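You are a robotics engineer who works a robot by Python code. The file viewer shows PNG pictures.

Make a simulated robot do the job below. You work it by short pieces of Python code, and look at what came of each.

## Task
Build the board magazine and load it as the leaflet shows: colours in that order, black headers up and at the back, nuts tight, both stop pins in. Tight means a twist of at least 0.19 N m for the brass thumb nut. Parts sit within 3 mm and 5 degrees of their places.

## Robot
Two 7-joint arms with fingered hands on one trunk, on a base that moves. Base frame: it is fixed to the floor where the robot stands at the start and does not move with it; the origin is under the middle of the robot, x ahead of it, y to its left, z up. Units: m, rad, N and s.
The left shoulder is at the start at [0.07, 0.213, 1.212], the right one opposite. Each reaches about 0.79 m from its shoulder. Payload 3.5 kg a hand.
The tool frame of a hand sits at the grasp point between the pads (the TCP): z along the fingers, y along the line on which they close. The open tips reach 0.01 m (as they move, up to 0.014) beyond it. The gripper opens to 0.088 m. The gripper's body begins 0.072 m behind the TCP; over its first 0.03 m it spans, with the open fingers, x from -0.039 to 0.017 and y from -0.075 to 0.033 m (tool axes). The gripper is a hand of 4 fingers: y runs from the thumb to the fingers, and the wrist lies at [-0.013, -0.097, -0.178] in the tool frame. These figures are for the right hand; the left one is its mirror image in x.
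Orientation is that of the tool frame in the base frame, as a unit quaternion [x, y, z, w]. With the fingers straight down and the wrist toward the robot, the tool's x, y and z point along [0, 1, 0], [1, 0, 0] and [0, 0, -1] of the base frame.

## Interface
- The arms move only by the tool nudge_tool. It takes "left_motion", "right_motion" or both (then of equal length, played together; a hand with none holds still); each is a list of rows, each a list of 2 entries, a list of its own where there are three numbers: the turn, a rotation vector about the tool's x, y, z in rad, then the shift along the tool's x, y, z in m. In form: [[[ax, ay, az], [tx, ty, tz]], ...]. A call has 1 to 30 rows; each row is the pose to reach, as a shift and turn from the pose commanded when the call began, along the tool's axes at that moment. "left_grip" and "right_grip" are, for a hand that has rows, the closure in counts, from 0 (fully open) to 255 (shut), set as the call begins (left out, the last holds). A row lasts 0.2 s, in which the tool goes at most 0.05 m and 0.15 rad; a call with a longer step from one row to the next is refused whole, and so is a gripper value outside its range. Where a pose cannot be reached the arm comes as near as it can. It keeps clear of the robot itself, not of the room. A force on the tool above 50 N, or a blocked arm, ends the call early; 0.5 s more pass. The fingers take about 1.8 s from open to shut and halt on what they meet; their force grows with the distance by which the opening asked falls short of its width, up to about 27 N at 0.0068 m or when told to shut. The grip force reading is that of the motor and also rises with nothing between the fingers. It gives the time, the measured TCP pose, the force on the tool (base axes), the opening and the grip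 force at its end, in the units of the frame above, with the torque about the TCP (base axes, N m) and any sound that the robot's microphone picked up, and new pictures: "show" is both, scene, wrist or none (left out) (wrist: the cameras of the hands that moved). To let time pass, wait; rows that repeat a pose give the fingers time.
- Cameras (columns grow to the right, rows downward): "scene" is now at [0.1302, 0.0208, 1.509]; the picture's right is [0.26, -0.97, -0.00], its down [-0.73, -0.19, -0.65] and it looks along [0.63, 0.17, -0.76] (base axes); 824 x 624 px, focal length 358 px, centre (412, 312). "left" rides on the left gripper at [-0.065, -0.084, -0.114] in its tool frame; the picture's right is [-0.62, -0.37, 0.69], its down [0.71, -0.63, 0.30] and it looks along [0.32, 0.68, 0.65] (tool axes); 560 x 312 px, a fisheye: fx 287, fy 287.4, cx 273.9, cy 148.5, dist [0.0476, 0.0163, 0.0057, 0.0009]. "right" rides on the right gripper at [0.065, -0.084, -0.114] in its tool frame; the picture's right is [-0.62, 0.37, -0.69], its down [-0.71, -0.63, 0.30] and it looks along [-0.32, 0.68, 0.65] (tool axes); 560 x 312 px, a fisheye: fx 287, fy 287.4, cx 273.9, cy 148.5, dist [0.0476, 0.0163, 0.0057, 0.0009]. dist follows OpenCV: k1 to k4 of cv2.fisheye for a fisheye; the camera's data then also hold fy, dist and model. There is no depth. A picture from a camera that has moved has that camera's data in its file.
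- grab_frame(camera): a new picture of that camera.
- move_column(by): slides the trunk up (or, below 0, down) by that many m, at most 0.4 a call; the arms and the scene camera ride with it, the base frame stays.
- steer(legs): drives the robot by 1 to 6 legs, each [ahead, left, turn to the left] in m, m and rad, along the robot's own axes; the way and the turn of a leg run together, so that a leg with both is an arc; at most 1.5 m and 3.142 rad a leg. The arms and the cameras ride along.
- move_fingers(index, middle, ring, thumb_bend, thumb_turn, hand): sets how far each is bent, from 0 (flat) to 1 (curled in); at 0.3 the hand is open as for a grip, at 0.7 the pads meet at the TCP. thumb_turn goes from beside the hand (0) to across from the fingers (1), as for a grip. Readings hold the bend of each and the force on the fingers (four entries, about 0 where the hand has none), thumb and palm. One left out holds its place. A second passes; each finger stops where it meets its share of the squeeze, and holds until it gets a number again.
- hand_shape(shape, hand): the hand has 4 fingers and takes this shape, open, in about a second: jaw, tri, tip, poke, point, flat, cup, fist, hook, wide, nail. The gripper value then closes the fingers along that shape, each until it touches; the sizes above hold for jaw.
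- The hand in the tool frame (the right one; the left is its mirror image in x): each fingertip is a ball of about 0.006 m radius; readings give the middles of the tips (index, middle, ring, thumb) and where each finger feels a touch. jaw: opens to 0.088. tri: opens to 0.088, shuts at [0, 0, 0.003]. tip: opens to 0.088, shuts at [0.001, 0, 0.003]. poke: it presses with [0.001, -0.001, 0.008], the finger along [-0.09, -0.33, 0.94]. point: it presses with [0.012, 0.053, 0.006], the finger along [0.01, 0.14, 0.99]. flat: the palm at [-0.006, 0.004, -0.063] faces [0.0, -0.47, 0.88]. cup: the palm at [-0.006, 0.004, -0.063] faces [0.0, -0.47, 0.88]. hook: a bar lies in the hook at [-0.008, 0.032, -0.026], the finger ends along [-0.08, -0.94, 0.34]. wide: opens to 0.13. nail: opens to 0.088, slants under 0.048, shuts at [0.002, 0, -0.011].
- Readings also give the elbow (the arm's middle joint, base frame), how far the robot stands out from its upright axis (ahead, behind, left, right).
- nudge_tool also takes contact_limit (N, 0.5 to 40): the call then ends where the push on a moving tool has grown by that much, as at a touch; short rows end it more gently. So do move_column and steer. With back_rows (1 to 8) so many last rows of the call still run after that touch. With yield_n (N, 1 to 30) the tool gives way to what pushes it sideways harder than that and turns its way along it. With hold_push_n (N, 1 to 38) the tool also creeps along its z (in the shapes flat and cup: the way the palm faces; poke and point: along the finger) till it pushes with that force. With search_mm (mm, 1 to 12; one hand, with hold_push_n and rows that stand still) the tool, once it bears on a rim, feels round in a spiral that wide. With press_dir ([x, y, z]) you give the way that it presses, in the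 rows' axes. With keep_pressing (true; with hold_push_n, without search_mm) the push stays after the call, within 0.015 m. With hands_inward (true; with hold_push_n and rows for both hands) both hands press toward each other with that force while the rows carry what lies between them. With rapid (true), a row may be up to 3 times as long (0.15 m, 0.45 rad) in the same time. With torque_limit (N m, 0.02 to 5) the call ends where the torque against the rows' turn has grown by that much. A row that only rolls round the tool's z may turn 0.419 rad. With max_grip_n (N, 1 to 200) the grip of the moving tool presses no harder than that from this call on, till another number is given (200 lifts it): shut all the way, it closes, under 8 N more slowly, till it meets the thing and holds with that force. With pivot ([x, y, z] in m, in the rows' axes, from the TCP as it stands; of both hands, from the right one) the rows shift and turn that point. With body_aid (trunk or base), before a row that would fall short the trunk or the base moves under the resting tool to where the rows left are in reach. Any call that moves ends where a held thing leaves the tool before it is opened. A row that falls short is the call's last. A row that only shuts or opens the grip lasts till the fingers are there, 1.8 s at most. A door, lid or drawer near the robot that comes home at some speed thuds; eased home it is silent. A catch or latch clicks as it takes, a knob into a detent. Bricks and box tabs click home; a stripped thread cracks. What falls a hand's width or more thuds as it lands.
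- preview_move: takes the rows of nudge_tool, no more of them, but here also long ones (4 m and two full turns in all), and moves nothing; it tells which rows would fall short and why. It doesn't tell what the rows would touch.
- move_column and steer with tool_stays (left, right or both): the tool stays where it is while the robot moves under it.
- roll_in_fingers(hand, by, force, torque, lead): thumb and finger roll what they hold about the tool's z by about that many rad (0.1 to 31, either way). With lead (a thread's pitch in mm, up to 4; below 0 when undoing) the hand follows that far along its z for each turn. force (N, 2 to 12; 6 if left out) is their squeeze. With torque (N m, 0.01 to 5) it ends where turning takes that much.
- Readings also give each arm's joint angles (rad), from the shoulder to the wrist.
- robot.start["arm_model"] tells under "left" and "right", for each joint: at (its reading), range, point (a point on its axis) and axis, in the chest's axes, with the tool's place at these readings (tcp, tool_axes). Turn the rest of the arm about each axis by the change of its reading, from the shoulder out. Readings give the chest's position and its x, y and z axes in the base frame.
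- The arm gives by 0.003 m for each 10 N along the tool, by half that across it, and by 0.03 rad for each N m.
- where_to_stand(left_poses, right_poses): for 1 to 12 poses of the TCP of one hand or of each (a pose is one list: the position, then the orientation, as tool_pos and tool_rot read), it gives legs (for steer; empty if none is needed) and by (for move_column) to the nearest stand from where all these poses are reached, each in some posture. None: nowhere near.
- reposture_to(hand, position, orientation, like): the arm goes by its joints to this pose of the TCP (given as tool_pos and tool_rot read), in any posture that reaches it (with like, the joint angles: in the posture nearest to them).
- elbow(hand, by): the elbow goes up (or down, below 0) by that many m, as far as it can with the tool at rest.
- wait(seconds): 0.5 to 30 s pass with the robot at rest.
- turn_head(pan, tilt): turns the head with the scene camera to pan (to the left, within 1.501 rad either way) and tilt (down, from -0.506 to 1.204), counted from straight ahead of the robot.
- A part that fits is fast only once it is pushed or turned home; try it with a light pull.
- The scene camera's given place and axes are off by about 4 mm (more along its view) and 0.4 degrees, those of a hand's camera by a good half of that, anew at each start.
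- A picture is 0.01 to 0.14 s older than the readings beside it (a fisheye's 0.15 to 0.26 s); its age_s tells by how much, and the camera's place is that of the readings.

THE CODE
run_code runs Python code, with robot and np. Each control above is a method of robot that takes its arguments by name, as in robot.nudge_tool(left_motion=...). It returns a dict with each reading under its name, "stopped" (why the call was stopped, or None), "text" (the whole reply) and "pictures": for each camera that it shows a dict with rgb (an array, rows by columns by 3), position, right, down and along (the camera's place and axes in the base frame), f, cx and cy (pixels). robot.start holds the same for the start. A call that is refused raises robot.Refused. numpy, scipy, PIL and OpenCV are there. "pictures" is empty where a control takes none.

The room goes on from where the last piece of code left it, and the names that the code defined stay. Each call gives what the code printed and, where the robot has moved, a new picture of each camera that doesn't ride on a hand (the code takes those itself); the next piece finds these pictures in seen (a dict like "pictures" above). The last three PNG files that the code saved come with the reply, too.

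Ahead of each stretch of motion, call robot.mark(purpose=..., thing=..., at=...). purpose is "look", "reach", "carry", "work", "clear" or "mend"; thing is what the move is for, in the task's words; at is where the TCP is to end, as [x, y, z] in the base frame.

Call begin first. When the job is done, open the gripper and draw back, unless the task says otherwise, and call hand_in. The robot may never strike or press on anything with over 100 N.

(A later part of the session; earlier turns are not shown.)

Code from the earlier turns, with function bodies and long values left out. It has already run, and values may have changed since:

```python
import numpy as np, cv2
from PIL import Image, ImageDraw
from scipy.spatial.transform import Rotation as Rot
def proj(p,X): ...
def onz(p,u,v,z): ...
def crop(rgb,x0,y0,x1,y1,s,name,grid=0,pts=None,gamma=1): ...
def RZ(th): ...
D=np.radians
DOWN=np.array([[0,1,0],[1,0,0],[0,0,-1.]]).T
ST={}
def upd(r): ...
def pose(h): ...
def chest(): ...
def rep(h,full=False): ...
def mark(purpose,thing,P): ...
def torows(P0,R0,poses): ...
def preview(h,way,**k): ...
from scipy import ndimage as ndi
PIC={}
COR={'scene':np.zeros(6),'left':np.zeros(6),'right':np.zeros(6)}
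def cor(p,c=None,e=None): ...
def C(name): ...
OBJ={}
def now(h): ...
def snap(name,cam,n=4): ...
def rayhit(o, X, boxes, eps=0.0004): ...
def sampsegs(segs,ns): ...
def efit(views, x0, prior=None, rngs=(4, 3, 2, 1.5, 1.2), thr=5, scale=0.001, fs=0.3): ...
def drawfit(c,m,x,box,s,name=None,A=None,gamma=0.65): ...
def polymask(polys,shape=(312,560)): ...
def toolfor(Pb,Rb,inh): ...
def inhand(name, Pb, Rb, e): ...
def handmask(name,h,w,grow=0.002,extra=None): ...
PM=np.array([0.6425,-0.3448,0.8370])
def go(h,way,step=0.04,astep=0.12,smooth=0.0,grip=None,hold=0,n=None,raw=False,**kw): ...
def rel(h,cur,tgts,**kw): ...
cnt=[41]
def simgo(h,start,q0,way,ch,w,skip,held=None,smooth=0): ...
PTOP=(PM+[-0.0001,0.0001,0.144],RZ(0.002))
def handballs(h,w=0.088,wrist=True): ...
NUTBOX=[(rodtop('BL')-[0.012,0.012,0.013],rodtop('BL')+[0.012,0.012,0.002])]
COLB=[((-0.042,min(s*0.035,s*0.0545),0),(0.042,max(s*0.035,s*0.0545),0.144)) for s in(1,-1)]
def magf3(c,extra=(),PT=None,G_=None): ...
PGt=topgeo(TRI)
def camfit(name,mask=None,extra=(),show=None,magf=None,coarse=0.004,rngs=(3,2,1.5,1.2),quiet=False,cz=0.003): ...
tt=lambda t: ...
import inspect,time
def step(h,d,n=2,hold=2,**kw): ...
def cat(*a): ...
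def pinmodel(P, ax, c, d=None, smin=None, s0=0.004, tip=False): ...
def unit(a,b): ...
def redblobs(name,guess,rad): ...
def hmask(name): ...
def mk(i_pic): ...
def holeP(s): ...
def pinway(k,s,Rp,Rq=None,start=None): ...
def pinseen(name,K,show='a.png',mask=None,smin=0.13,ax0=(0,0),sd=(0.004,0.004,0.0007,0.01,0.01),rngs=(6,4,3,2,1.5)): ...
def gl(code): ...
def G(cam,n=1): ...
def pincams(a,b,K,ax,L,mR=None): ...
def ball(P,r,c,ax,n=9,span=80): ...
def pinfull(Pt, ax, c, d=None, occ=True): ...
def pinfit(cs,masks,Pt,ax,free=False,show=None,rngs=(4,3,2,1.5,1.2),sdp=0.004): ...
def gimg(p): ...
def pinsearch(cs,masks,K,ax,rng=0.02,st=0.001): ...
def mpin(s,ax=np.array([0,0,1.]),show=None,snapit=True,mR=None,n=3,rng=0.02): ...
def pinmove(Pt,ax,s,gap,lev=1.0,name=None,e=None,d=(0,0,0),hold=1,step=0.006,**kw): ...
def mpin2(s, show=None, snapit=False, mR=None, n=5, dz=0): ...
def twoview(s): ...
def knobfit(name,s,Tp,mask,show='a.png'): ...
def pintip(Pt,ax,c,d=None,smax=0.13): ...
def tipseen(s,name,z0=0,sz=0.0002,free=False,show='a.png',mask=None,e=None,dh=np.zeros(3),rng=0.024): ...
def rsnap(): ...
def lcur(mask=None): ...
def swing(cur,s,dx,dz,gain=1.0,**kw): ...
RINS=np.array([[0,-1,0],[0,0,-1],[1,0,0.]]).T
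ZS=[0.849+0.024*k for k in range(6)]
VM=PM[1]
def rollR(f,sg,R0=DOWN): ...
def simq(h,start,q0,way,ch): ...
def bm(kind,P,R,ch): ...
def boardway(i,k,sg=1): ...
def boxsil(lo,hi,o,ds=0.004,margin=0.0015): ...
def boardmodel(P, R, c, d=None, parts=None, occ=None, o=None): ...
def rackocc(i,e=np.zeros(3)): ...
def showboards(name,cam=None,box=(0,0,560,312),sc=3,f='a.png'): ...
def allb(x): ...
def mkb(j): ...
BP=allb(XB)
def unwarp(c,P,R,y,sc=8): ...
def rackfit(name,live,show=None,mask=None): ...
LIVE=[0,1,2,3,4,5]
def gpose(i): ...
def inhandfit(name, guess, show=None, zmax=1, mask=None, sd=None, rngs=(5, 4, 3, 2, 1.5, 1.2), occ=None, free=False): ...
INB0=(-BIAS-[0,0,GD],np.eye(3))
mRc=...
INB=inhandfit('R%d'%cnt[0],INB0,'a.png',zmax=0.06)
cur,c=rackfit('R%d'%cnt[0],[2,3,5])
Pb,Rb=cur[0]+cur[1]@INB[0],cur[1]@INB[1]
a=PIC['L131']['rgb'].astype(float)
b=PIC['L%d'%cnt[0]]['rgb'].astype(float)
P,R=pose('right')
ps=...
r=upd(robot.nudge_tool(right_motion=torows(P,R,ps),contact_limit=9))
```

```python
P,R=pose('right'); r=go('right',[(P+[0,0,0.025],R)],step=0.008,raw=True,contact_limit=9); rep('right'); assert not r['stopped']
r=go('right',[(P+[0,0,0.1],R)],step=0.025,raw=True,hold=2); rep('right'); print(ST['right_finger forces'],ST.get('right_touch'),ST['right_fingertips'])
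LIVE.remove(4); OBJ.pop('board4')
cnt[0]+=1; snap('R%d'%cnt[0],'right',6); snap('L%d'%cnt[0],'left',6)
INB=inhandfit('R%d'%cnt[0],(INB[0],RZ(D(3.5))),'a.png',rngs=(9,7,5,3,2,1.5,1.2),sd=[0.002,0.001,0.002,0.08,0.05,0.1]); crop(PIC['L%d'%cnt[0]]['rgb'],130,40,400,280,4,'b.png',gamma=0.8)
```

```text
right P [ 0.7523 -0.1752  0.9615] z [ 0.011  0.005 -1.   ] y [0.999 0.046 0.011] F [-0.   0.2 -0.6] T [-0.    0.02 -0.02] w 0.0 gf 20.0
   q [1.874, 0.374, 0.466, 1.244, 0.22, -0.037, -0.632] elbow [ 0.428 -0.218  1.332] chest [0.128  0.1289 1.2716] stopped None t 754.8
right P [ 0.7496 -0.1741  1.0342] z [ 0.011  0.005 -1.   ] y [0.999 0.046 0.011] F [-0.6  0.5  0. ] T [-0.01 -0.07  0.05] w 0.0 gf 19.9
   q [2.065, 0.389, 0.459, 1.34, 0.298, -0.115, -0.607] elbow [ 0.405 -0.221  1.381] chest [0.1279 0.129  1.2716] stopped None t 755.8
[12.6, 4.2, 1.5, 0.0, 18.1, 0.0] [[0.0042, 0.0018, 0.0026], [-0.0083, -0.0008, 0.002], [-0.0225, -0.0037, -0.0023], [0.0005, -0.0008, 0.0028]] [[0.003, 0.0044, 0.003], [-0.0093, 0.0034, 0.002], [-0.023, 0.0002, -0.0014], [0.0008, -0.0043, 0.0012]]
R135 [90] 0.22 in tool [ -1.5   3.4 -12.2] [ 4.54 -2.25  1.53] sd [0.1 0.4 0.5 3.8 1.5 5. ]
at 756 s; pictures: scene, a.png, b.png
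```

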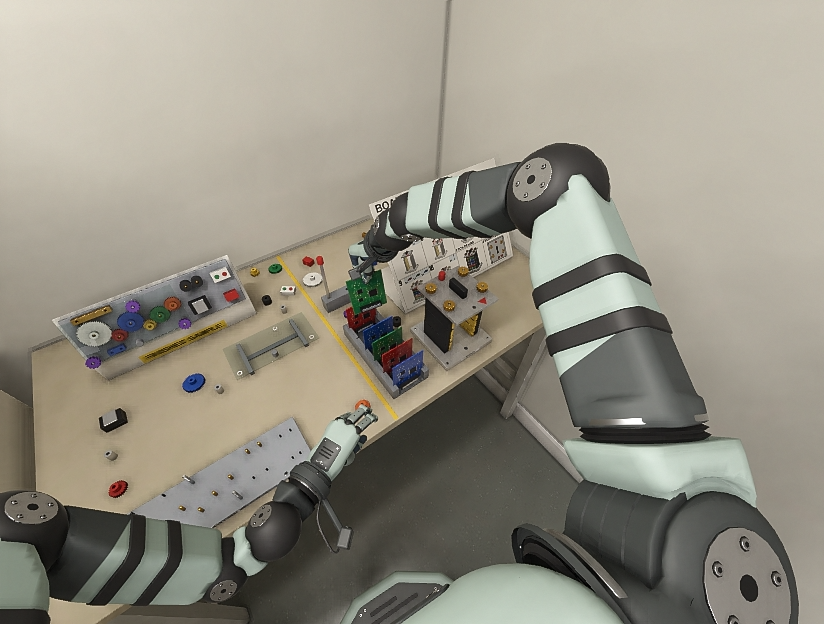

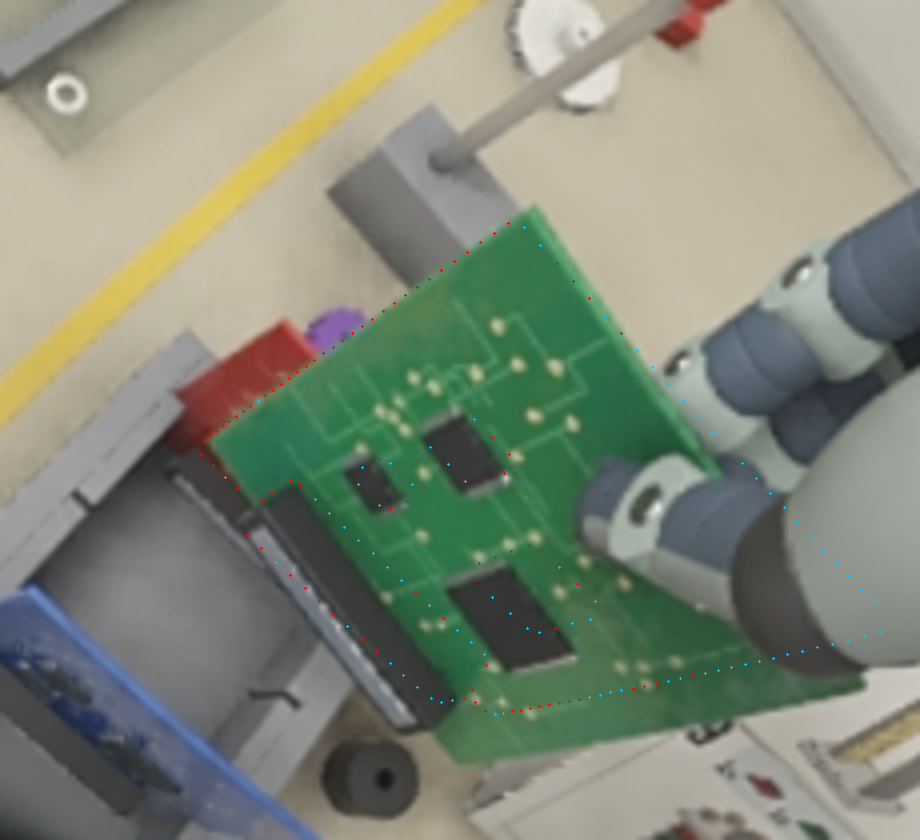

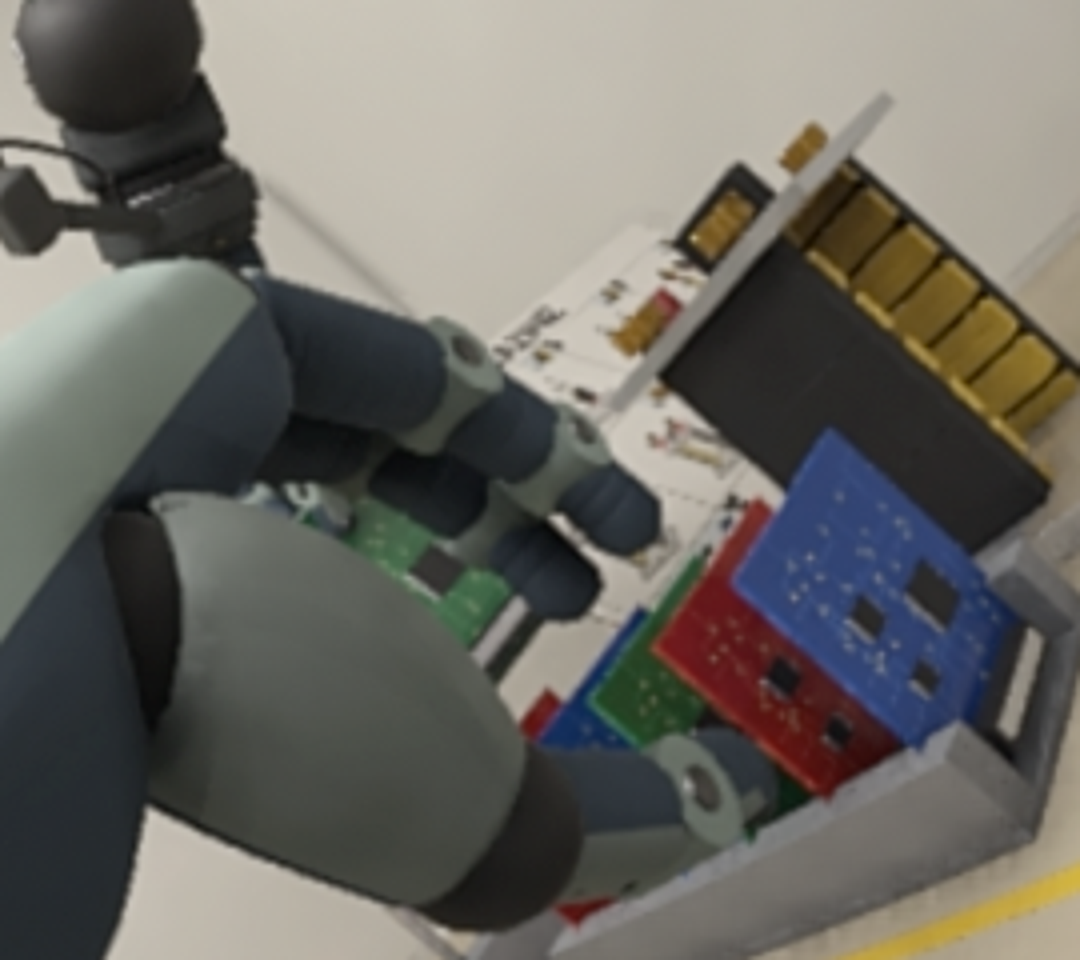

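```python
def bsearch(name,guess,rx=22,rz=15,ry=4,mask=None,st=1.5):
    c=C(name); P,R=PIC[name]['tool']; g=gimg(c); g[(mRc if mask is None else mask)>0]=0; Pb,Rb=P+R@guess[0],R@guess[1]
    X,T,V=boardmodel(Pb,Rb,c); L=(X[V]-Pb)@Rb-[0,0,0.014]; piv=Pb+Rb@[0,0,0.014]; best_=(-1e9,)
    for a in np.arange(-rx,rx+0.1,st):
        for z in np.arange(-rz,rz+0.1,st):
            for y in np.arange(-ry,ry+0.1,2):
                Q=Rb@Rot.from_rotvec(np.radians([a,y,z])).as_matrix(); uv=proj(c,L@Q.T+piv); s=ndi.map_coordinates(g,[uv[:,1],uv[:,0]],order=1).sum()
                if s>best_[0]: best_=(s,Q,(a,y,z))
    Q=best_[1]; print('coarse',best_[2]); return (R.T@(piv-Q@[0,0,0.014]-P),R.T@Q)
INB1=(np.array([-0.0013,-0.0008,-0.0108]),RZ(D(6)))
t0=time.time(); g_=bsearch('R%d'%cnt[0],INB1); print(time.time()-t0); INB=inhandfit('R%d'%cnt[0],g_,'a.png')
```

```text
coarse (np.float64(5.0), np.float64(-4.0), np.float64(7.5))
1.0829412937164307
R135 [142] 0.19 in tool [ -1.5   0.4 -11.2] [ 5.64 -2.62 14.15] sd [0.1 0.2 0.3 1.8 1.2 3.5]
at 756 s; pictures: a.png
```

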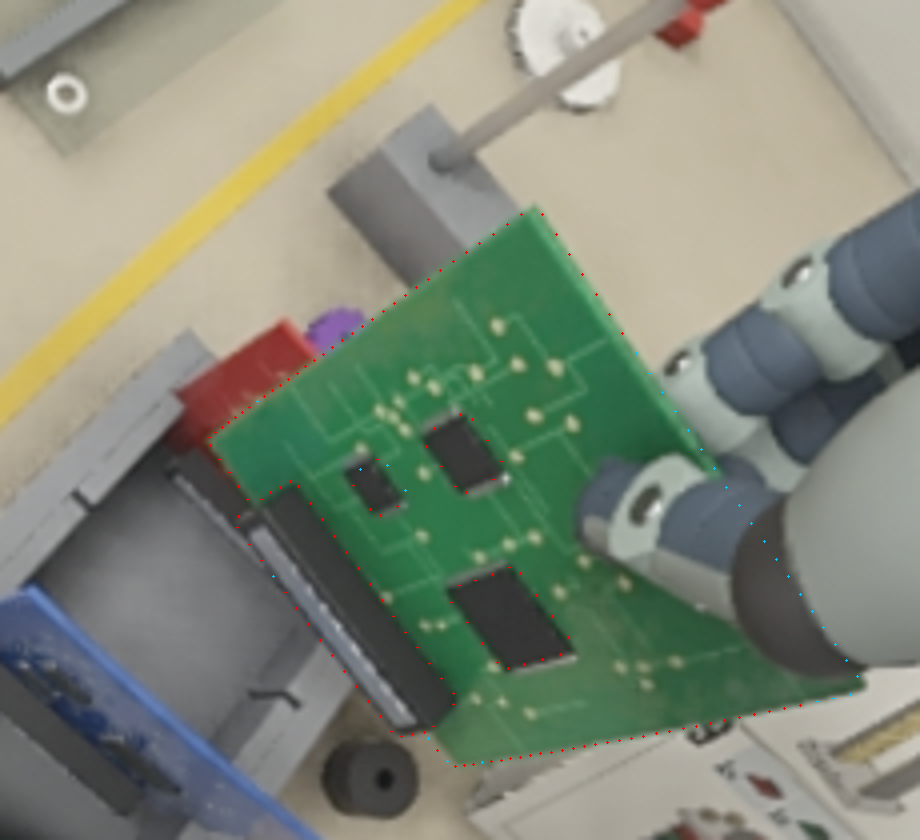

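```python
def boardballs(inh):
    L=[(x,0,z,0.003) for x in(-0.038,-0.019,0,0.019,0.038) for z in(0.002,0.025,0.05,0.075,0.098)]+[(x,-0.006,0.0875,0.006) for x in(-0.02,0,0.02)]
    L=np.array(L); return np.c_[L[:,:3]@inh[1].T+inh[0],L[:,3]]
def carryway(k,inh,P,R,back=0.455,up=0.008):
    Pe,Re=toolfor(np.array([back,VM,ZS[k]+up]),RINS,inh)
    # the half turn, by way of the board swinging to the left
    d0=Rot.from_matrix(DOWN.T@R).as_rotvec(); d1=Rot.from_matrix(RINS.T@Re).as_rotvec(); Rf=lambda f: rollR(f,1)@Rot.from_rotvec(d0*(1-f)+d1*f).as_matrix()
    return [(np.array([min(P[0]-0.04,0.60),-0.185,1.05]),Rf(0.1 if P[0]>0.65 else 0.06)),(np.array([0.50,-0.25,1.02]),Rf(0.5)),(np.array([0.455,-0.325,(0.99+ZS[k])/2]),Rf(0.87)),(Pe,Re)]
P,R=pose('right'); way=carryway(0,INB,P,R); ins=[toolfor(np.array([0.541,VM,ZS[0]]),RINS,INB)]
q,me,mm,res,pts=simgo('right',(P,R),ST['right_joint angles'],way,chest(),0.002,[],held=boardballs(INB),smooth=0.7); print(q.round(2),me,mm,pts.round(2),{a:b for a,b in res.items() if b[0]<0.05})
q,me,mm,res,pts=simgo('right',way[-1],q,ins,chest(),0.002,[]); print(q.round(2),me,mm,{a:b for a,b in res.items() if b[0]<0.05})
print(preview('right',way+ins)); print(OBJ['table'],OBJ['base'])
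```

```text
[ 2.92  1.77 -0.88  1.86 -0.46  0.45  1.01] 0.0002 0.05 [[ 0.18 -0.02  1.27]
 [ 0.17 -0.09  1.27]
 [ 0.15 -0.18  1.25]
 [ 0.13 -0.37  1.19]
 [ 0.24 -0.32  1.  ]
 [ 0.3  -0.3   0.96]
 [ 0.34 -0.31  0.93]] {'board2': (0.022, 0.07, [-0.04, -0.02, 0.08]), 'board3': (0.02, 0.02, [-0.04, -0.02, 0.08]), 'tplate': (0.021, 0.76, [0.03, -0.0, 0.09]), 'board1': (0.024, 0.12, [-0.04, -0.02, 0.08]), 'board0': (0.026, 0.17, [-0.04, -0.02, 0.08]), 'nutFL': (0.046, 0.74, [0.03, -0.0, 0.09]), 'rodFL': (0.045, 0.79, [0.03, -0.0, 0.09]), 'colL': (0.037, 0.76, [0.03, -0.0, 0.09]), 'colR': (0.045, 1.0, [0.03, -0.0, 0.09]), 'base': (0.02, 1.0, [-0.04, -0.02, 0.08]), 'table': (0.032, 1.0, [-0.04, -0.02, 0.08])}
[ 2.92  2.18 -0.31  1.67  0.04  0.46  0.76] 0.0002 0.05 {'table': (-0.008, 1.0, [-0.02, 0.02, -0.02]), 'base': (0.003, 1.0, [-0.02, 0.01, 0.0]), 'colL': (0.042, 1.0, [-0.02, 0.01, 0.0]), 'colR': (0.047, 1.0, [0.0, 0.01, 0.0])}
every row is in reach
right fingertips at the last pose, as now bent (base frame): [[0.641, -0.139, 0.846], [0.637, -0.127, 0.845], [0.63, -0.115, 0.845], [0.639, -0.135, 0.854]]
('box', array([ 0.865, -0.1  ,  0.807]), array([0.335, 0.65 , 0.015]), array([[1., 0., 0.],
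       [0., 1., 0.],
       [0., 0., 1.]])) ('box', array([ 0.6395, -0.3448,  0.8295]), array([0.075 , 0.075 , 0.0075]), array([[1., 0., 0.],
       [0., 1., 0.],
       [0., 0., 1.]]))
at 756 s; pictures: scene
```

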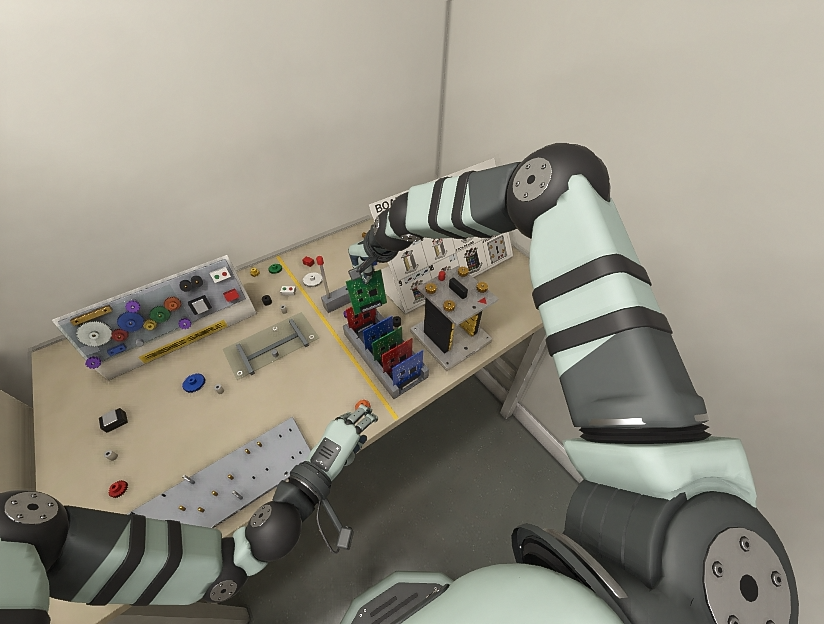

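```python
r=go('right',way,step=0.028,astep=0.11,smooth=0.7,raw=True,hold=2); rep('right'); print(ST['right_finger forces'],ST.get('right_touch'),ST['right_fingertips'])
cnt[0]+=1; now('left'); now('right'); snap('R%d'%cnt[0],'right',6); snap('L%d'%cnt[0],'left',6)
g_=bsearch('R%d'%cnt[0],INB); INB=inhandfit('R%d'%cnt[0],g_,None)
crop(PIC['R%d'%cnt[0]]['rgb'],0,0,560,312,3,'a.png',gamma=0.8); crop(PIC['L%d'%cnt[0]]['rgb'],290,0,560,220,4,'b.png',gamma=0.8)
```

```text
right P [ 0.4658 -0.3436  0.8564] z [ 0.995 -0.049 -0.089] y [-0.098 -0.241 -0.965] F [ 0.   0.9 -0.9] T [0.02 0.   0.02] w 0.0 gf 20.0
   q [2.672, 1.831, -0.576, 1.868, -0.398, 0.428, 0.948] elbow [ 0.11  -0.366  1.177] chest [0.1268 0.1289 1.2719] stopped None t 763.1
[12.4, 3.7, 1.9, 0.1, 17.4, 0.0] [[0.0047, 0.0018, 0.0029], [-0.008, 0.0004, 0.0023], [-0.0217, -0.0031, -0.0011], [-0.0001, -0.0007, 0.0023]] [[0.0039, 0.0057, 0.003], [-0.0087, 0.0034, 0.0036], [-0.0216, 0.0019, -0.0003], [0.0006, -0.0052, 0.0018]]
coarse (np.float64(0.5), np.float64(2.0), np.float64(-4.5))
R136 [141] 0.16 in tool [ -1.6  -0.1 -11.4] [ 5.22 -1.2   9.43] sd [0.1 0.2 0.2 1.5 1.4 2.9]
at 763 s; pictures: scene, a.png, b.png
```

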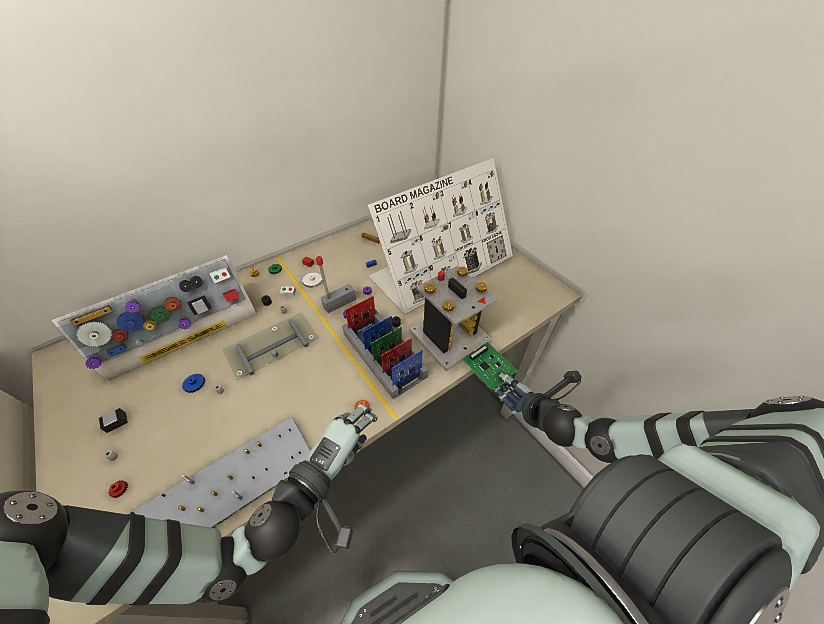

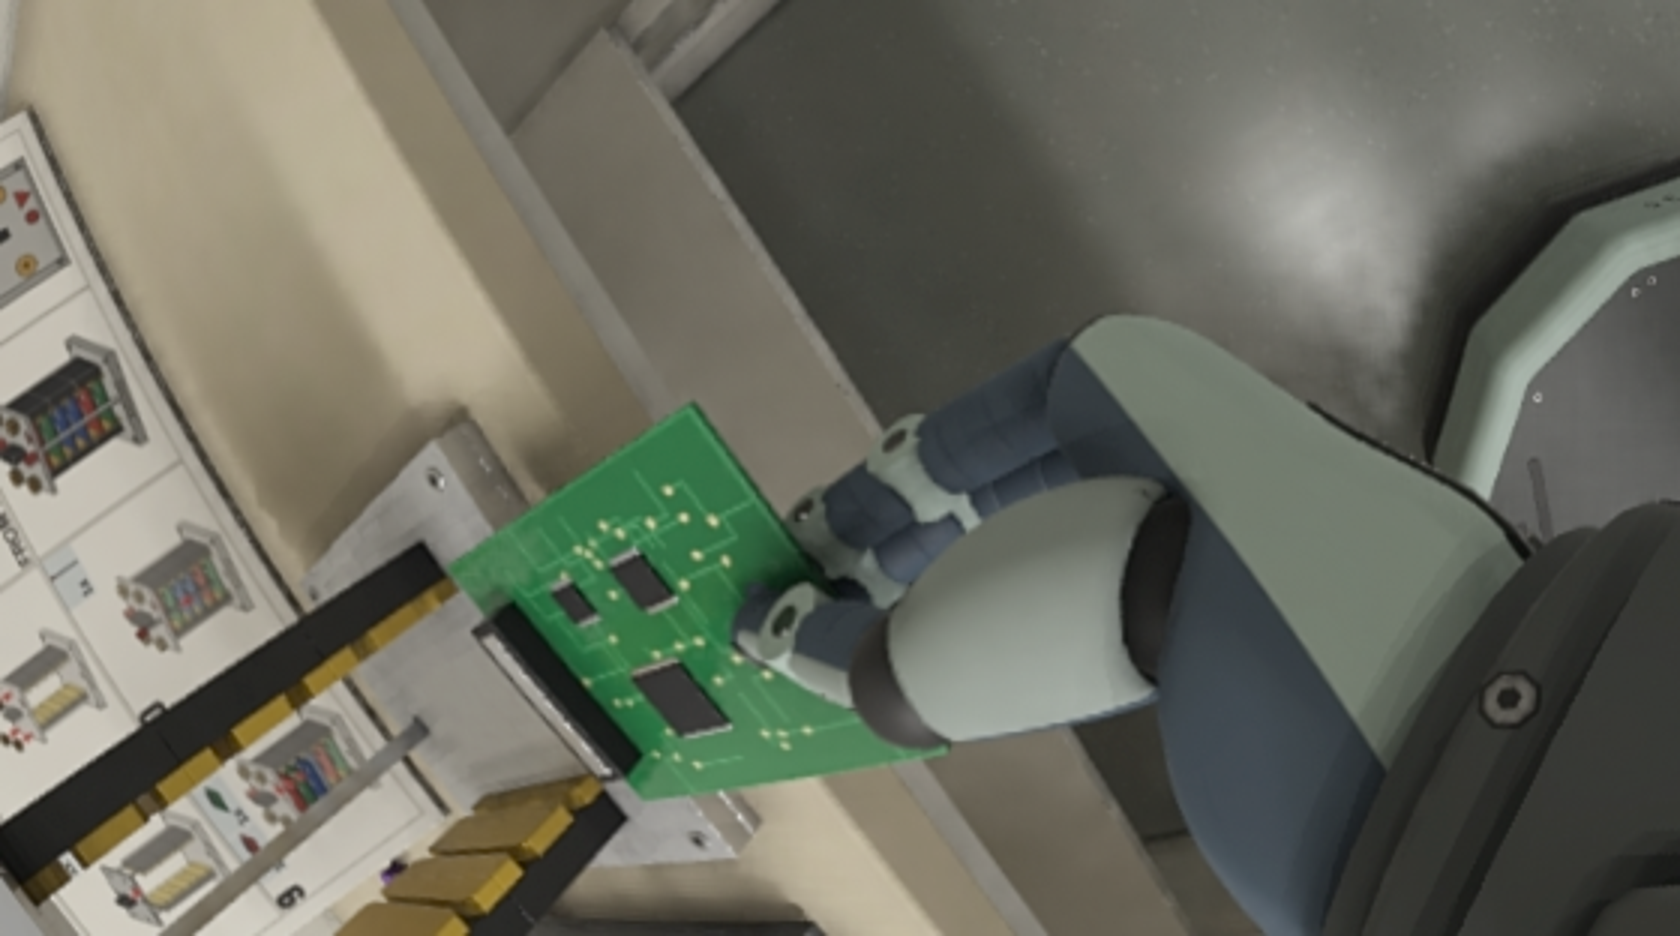

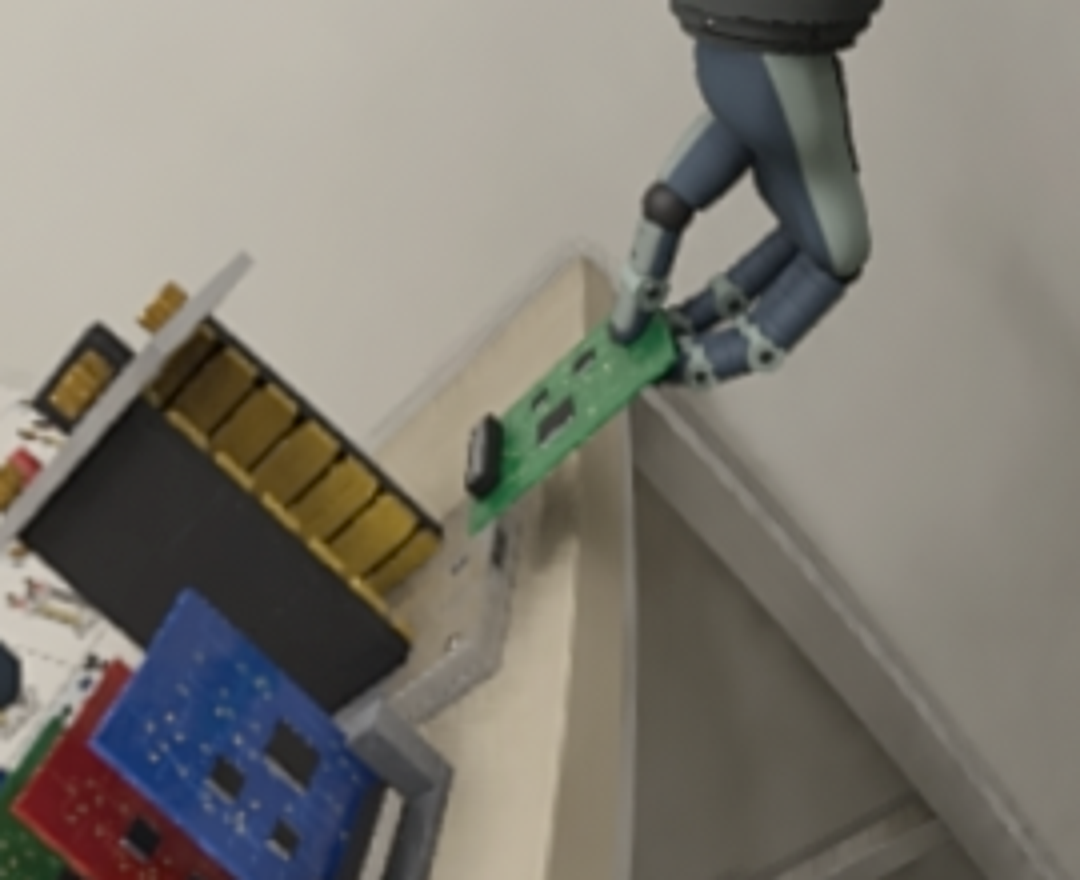

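```python
DONE=[]   # boards in the magazine: slot -> pose
def magf4(c,extra=()):
    X,T,V=magf3(c,extra); o=c['position']-PM
    S=[((-0.042,s*0.041,0.001),(-0.042,s*0.041,0.143)) for s in(1,-1)]; X2,T2=sampsegs(S,[30,30]); V2=~rayhit(o,X2,COLB,0.0003)&(o[0]<-0.05); X2=X2+PM
    V2&=~rayhit(PTOP[1].T@(c['position']-PTOP[0]),(X2-PTOP[0])@PTOP[1],PGt[2],0.0)
    if len(extra): V2&=~rayhit(c['position'],X2,extra,0)
    return cat((X,T,V),(X2,T2,V2))
def rackboxes(): return [(BP[j][0]+[-0.003,-0.043,-0.1],BP[j][0]+[0.003,0.043,0.003]) for j in LIVE]+[(np.array([0.562,-0.228,0.82]),np.array([0.82,-0.12,0.868]))]
def doneboxes(): return [(np.array([0.587,VM-0.041,ZS[k]-0.002]),np.array([0.692,VM+0.041,ZS[k]+0.002])) for k in DONE]
def boardmask(c,Pb,Rb,grow=4):
    m=np.zeros(c['rgb'].shape[:2],np.uint8); W=np.array([(x,y,z) for x in np.linspace(-0.04,0.04,5) for y in(-0.001,0.001) for z in np.linspace(0,0.1,5)]+[(x,-0.01,z) for x in(-0.025,0.025) for z in(0.082,0.093)])@Rb.T+Pb
    cv2.fillConvexPoly(m,cv2.convexHull(proj(c,W).round().astype(np.int32)),1); return cv2.dilate(m,np.ones((2*grow+1,2*grow+1),np.uint8))
mLobs=polymask([[(0,0),(215,0),(262,130),(300,160),(300,205),(330,225),(330,312),(0,312)]])
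def magocc(c,X): return rayhit(c['position']-PM,X-PM,COLB,0)|rayhit(PTOP[1].T@(c['position']-PTOP[0]),(X-PTOP[0])@PTOP[1],PGt[2],0.0)|rayhit(c['position'],X,rackboxes(),0)
def mboard(k,inh,snapit=True,show=None,search=True,rs=(8,8,3)):
    if snapit: cnt[0]+=1; now('left'); now('right'); snap('L%d'%cnt[0],'left',5); snap('R%d'%cnt[0],'right',5)
    a,b='L%d'%cnt[0],'R%d'%cnt[0]; P,R=PIC[b]['tool']
    if search: inh=bsearch(b,inh,*rs)
    inh=inhandfit(b,inh,None,occ=magocc,rngs=(3,2,1.5,1.2)); Pb,Rb=P+R@inh[0],R@inh[1]; ex=NUTBOX+rackboxes()+doneboxes()
    mr=mRc|boardmask(C(b),Pb,Rb); hl=mLobs|handmask(a,'right',0.004,grow=0.002); ml=hl|boardmask(C(a),Pb,Rb)
    cL,eL=camfit(a,ml,ex,magf=magf4); cR,eR=camfit(b,mr,ex,magf=magf4); cur=inhand(b,Pb,Rb,eR)[1]; Pb,Rb=cur[0]+cur[1]@inh[0],cur[1]@inh[1]
    cams=[(lambda x,j=j,q=q: cor(PIC[q],COR[PIC[q]['cam']],x[6+6*j:12+6*j])) for j,q in enumerate((a,b))]
    os_=[Rb.T@(c['position']-Pb) for c in(cL,cR)]; piv=Pb+Rb@[0,0,0.05]
    def pp(x): Q=Rb@Rot.from_rotvec(x[3:6]).as_matrix(); return piv+x[:3]-Q@[0,0,0.05],Q
    bm_=[(lambda x,c,o=o: boardmodel(*pp(x),c,o=o,occ=magocc)) for o in os_]; mg=lambda x,c: magf4(c,ex)
    x0=np.r_[np.zeros(6),eL,eR]; sd=np.r_[[0.003]*3,0.02,0.02,0.02,[.002,.002,.002,.003,.003,.003]*2]
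    x,info=efit([(cams[0],mg,ml,1),(cams[1],mg,mr,1),(cams[0],bm_[0],hl,1),(cams[1],bm_[1],mRc,1)],x0,prior=lambda x:(x-x0)/sd,rngs=(2.5,2,1.5,1.2),thr=3)
    Pb,Rb=pp(x); inh,cur=inhand(b,Pb,Rb,x[12:18]); S=np.array([0.6005,VM,ZS[k]]); cl,cr=Pb+Rb@[-0.04,0,0.1]-S,Pb+Rb@[0.04,0,0.1]-S
    ang=np.degrees(Rot.from_matrix(Rb@RINS.T).as_rotvec())
    print('n',info['n'],'med',round(info['med'],2),'shift',(x[:3]*1000).round(1),'| lead L',(cl*1000).round(1),'R',(cr*1000).round(1),'mid',((cl+cr)*500).round(2),'roll,pitch dn,yaw',ang.round(2),'in tool',np.degrees(Rot.from_matrix(inh[1]).as_rotvec()).round(1))
    if show:
        for j,(f,box,sc) in enumerate(zip(show,((320,30,500,190),(60,110,330,312)),(6,4))):
            both=lambda x,c: cat(mg(x,c),bm_[j](x,c)); drawfit(cams[j](x),both,x,box,sc,f)
    return inh,cur,(Pb,Rb)
t0=time.time(); INB,cur,B=mboard(0,INB,snapit=False,show=('a.png','b.png')); print(time.time()-t0)
```

```text
coarse (np.float64(-0.5), np.float64(-1.0), np.float64(-0.5))
R136 [146] 0.24 in tool [ -1.4  -0.5 -10.6] [ 4.6  -1.59  9.43] sd [0.1 0.2 0.3 1.5 1.6 3.7]
L136 n [297] med 0.278 [ 0.4 -2.   1.7  4.5  7.8  2.5]
R136 n [147] med 0.166 [ 2.  -1.4  1.2 -2.1 -1.3 -6.3]
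n [299, 151, 128, 146] med 0.24 shift [-1.3 -0.2  0.8] | lead L [-45.2  36.6   5.7] R [-46.3 -43.1  12.4] mid [-45.75  -3.22   9.03] roll,pitch dn,yaw [-4.81  1.14 -0.83] in tool [ 4.5 -1.6  9.3]
14.951680898666382
at 763 s; pictures: a.png, b.png
```

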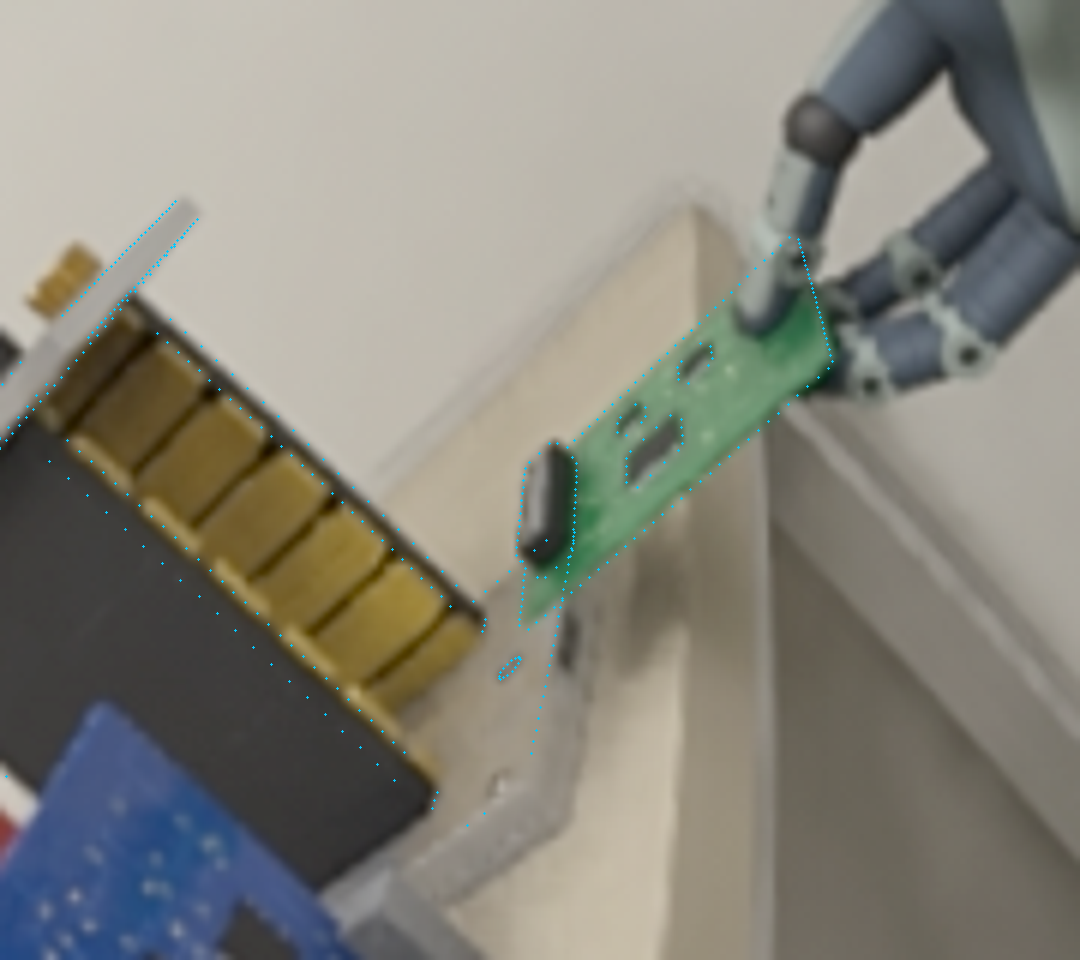

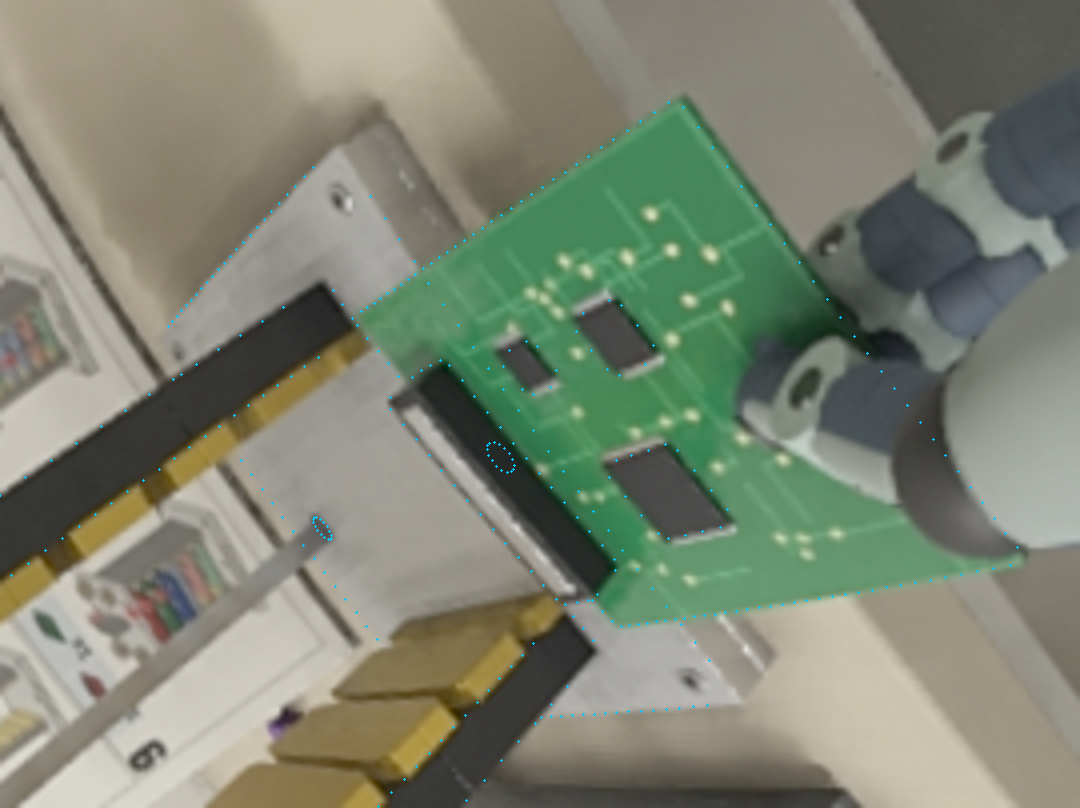

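```python
ims=[crop(PIC['R136']['rgb'],140,240,230,312,10,None,gamma=0.45),crop(PIC['R115']['rgb'],0,0,90,72,10,None,gamma=0.45)]; Image.fromarray(np.hstack(ims)).save('a.png')
crop(PIC['R11']['rgb'],200,150,320,260,9,'b.png',gamma=0.45); crop(PIC['L77']['rgb'],250,5,345,55,14,'c.png',gamma=0.5)
```

```text
at 763 s; pictures: a.png, b.png, c.png
```

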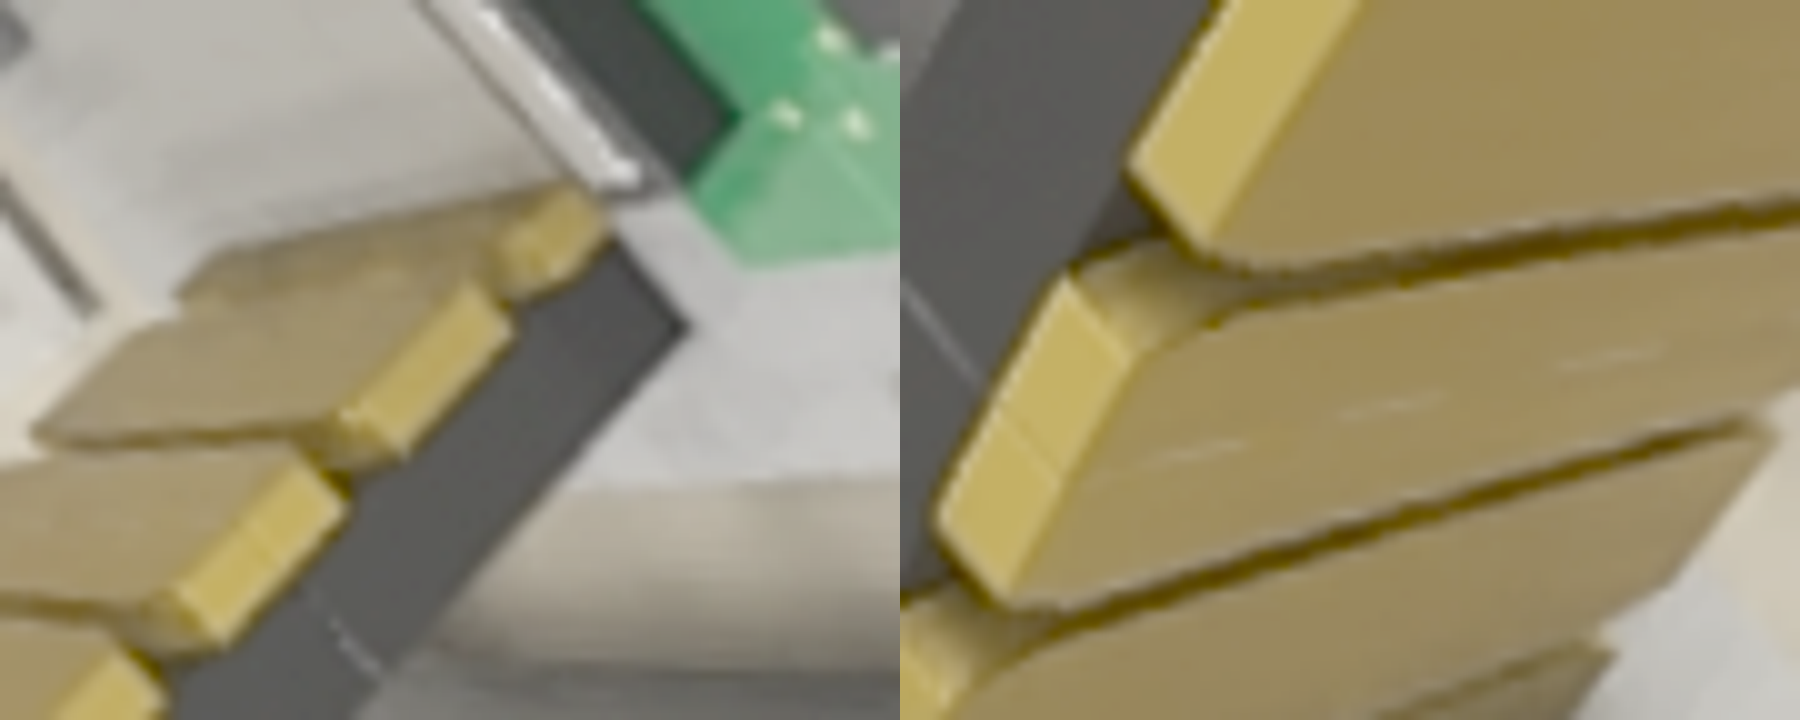

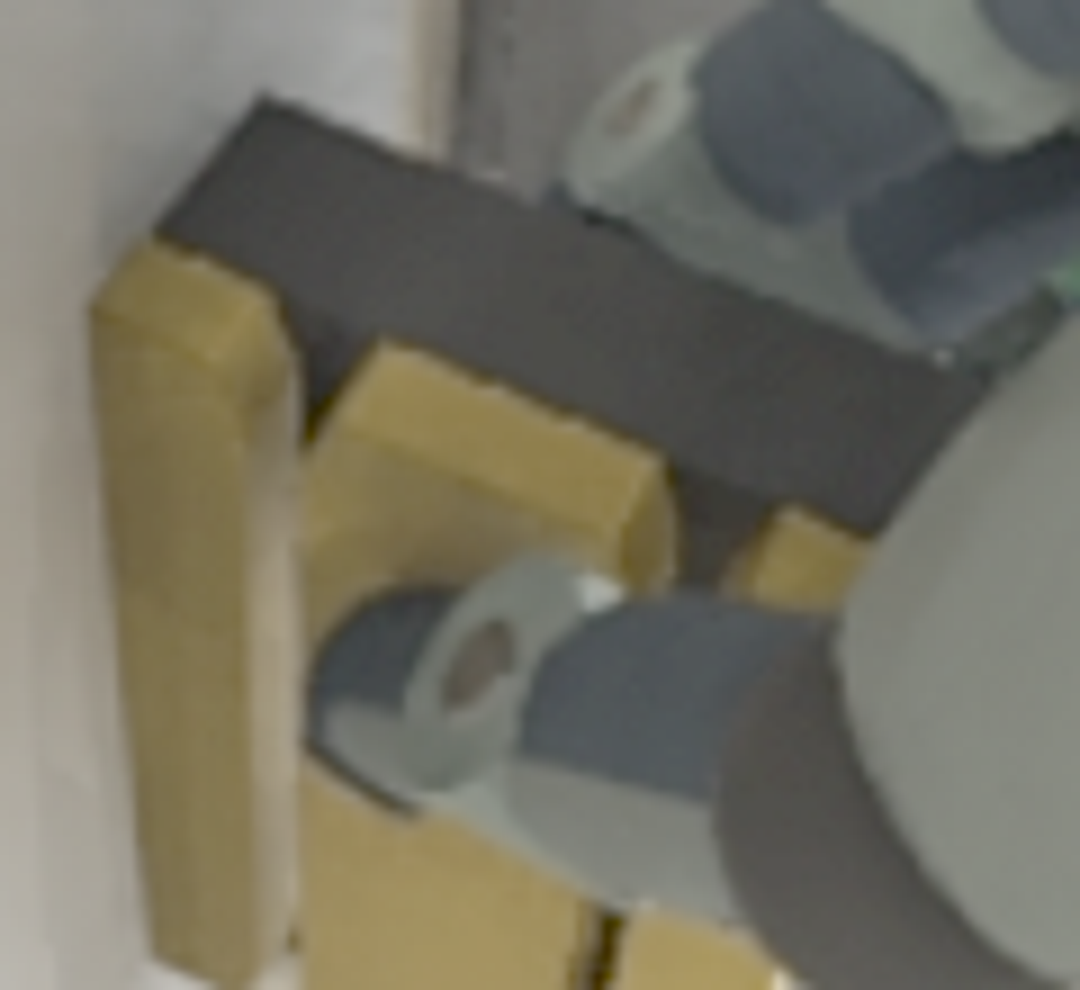

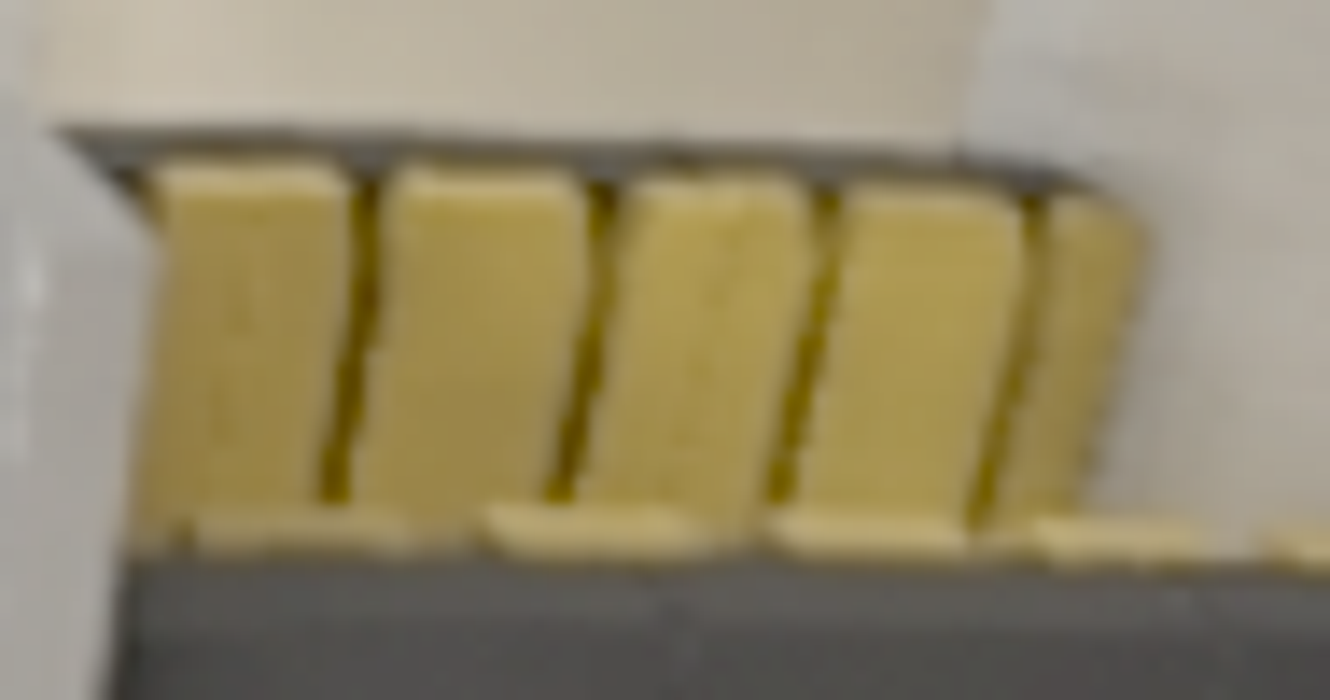

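```python
cL,eL=camfit('L136',mLobs|handmask('L136','right',0.004,grow=0.002)|boardmask(C('L136'),*B),NUTBOX+rackboxes(),magf=magf4)
def onplane(c,u,v,p0,n):
    a=onz(c,u,v,0.0)-c['position']; return c['position']+a*((p0-c['position'])@n)/(a@n)
for nm_,(u,v) in dict(tip=(453.3,96.7),dip=(465,96.2),mid=(474,95),pip=(483.5,93),pip2=(486,89),mcp=(505,66)).items():
    X=onplane(cL,u,v,cur[0]+cur[1]@[-0.023,0,0],cur[1][:,0]); print(nm_,(cur[1].T@(X-cur[0])*1000).round(1),(X-cur[0]).round(4))
# the table's edge
print([onz(cL,u,v,0.822).round(4) for u,v in[(433.5,130),(432,170),(435.5,80)]])
B2=handballs('right',0.002); print(B2[(B2[:,0]<-0.015)&(B2[:,1]>0)&(B2[:,2]>-0.06)].round(3))
```

```text
L136 n [302] med 0.279 [ 0.8 -2.5  2.1  5.   8.2  2.3]
tip [-23.    5.2   5.1] [ 0.0053  0.0208 -0.0111]
dip [-23.   17.8  -5.8] [-0.0069  0.0183 -0.0223]
mid [-23.   26.6 -15.2] [-0.0171  0.0167 -0.03  ]
pip [-23.  35. -26.] [-0.0287  0.0153 -0.0371]
pip2 [-23.   33.2 -32.6] [-0.035   0.0161 -0.0347]
mcp [-23.   28.4 -72.9] [-0.0746  0.0195 -0.0264]
[array([ 0.5325, -0.3428,  0.822 ]), array([ 0.5295, -0.232 ,  0.822 ]), array([ 0.5317, -0.5899,  0.822 ])]
[[-0.028  0.025 -0.054  0.01 ]
 [-0.027  0.028 -0.046  0.01 ]
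 [-0.027  0.031 -0.039  0.009]
 [-0.026  0.033 -0.032  0.009]
 [-0.026  0.033 -0.032  0.009]
 [-0.026  0.029 -0.026  0.009]
 [-0.025  0.025 -0.02   0.008]
 [-0.024  0.02  -0.015  0.008]
 [-0.024  0.016 -0.009  0.007]
 [-0.024  0.011 -0.003  0.007]
 [-0.023  0.007  0.003  0.006]]
at 763 s; pictures: none, as the robot has not moved
```

```python
def bmove(k,inh,cur,lead,d=(0,0,0),lev=1.0,via=None,step=0.008,hold=2,**kw):
    # lead: where the leading edge is to stand, from the columns' front
    Rb0=cur[1]@inh[1]; Rb=Rot.from_rotvec(Rot.from_matrix(RINS@Rb0.T).as_rotvec()*lev).as_matrix()@Rb0
    f=lambda l: toolfor(np.array([0.6005+l,VM,ZS[k]])+np.array(d)-Rb@[0,0,0.1],Rb,inh)
    tg=([f(via)] if via is not None else [])+[f(lead)]; print('hand shift',((tg[-1][0]-cur[0])*1000).round(1))
    r=rel('right',cur,tg,step=step,astep=0.04,raw=True,hold=hold,**kw); rep('right'); return r
bmove(0,INB,cur,-0.007,via=-0.02,step=0.012)
INB,cur,B=mboard(0,INB,show=('a.png','b.png'))
```

```text
hand shift [ 38.8   2.  -10.9]
right P [ 0.5051 -0.3436  0.8476] z [ 0.997 -0.031 -0.077] y [-0.081 -0.164 -0.983] F [ 0.2 -1.1 -0.4] T [0.02 0.03 0.04] w 0.0 gf 20.0
   q [2.772, 1.967, -0.461, 1.763, -0.164, 0.344, 0.967] elbow [ 0.112 -0.352  1.144] chest [0.1271 0.1285 1.2712] stopped None t 764.4
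coarse (np.float64(-0.5), np.float64(1.0), np.float64(1.0))
R137 [145] 0.22 in tool [ -1.5  -0.4 -10.3] [ 4.13 -1.52  9.44] sd [0.1 0.2 0.2 1.5 1.5 2.8]
L137 n [286] med 0.24 [-0.2 -1.   3.   6.3  8.8  2.4]
R137 n [131] med 0.215 [ 1.1 -0.3  2.2 -4.1  1.1 -4.8]
n [284, 133, 116, 146] med 0.23 shift [-0.7 -0.1  0.4] | lead L [-7.  40.6 -1.2] R [ -7.4 -39.4  -0.8] mid [-7.17  0.61 -0.98] roll,pitch dn,yaw [-0.3   0.6  -0.32] in tool [ 4.  -1.5  9.2]
at 764 s; pictures: scene, a.png, b.png
```

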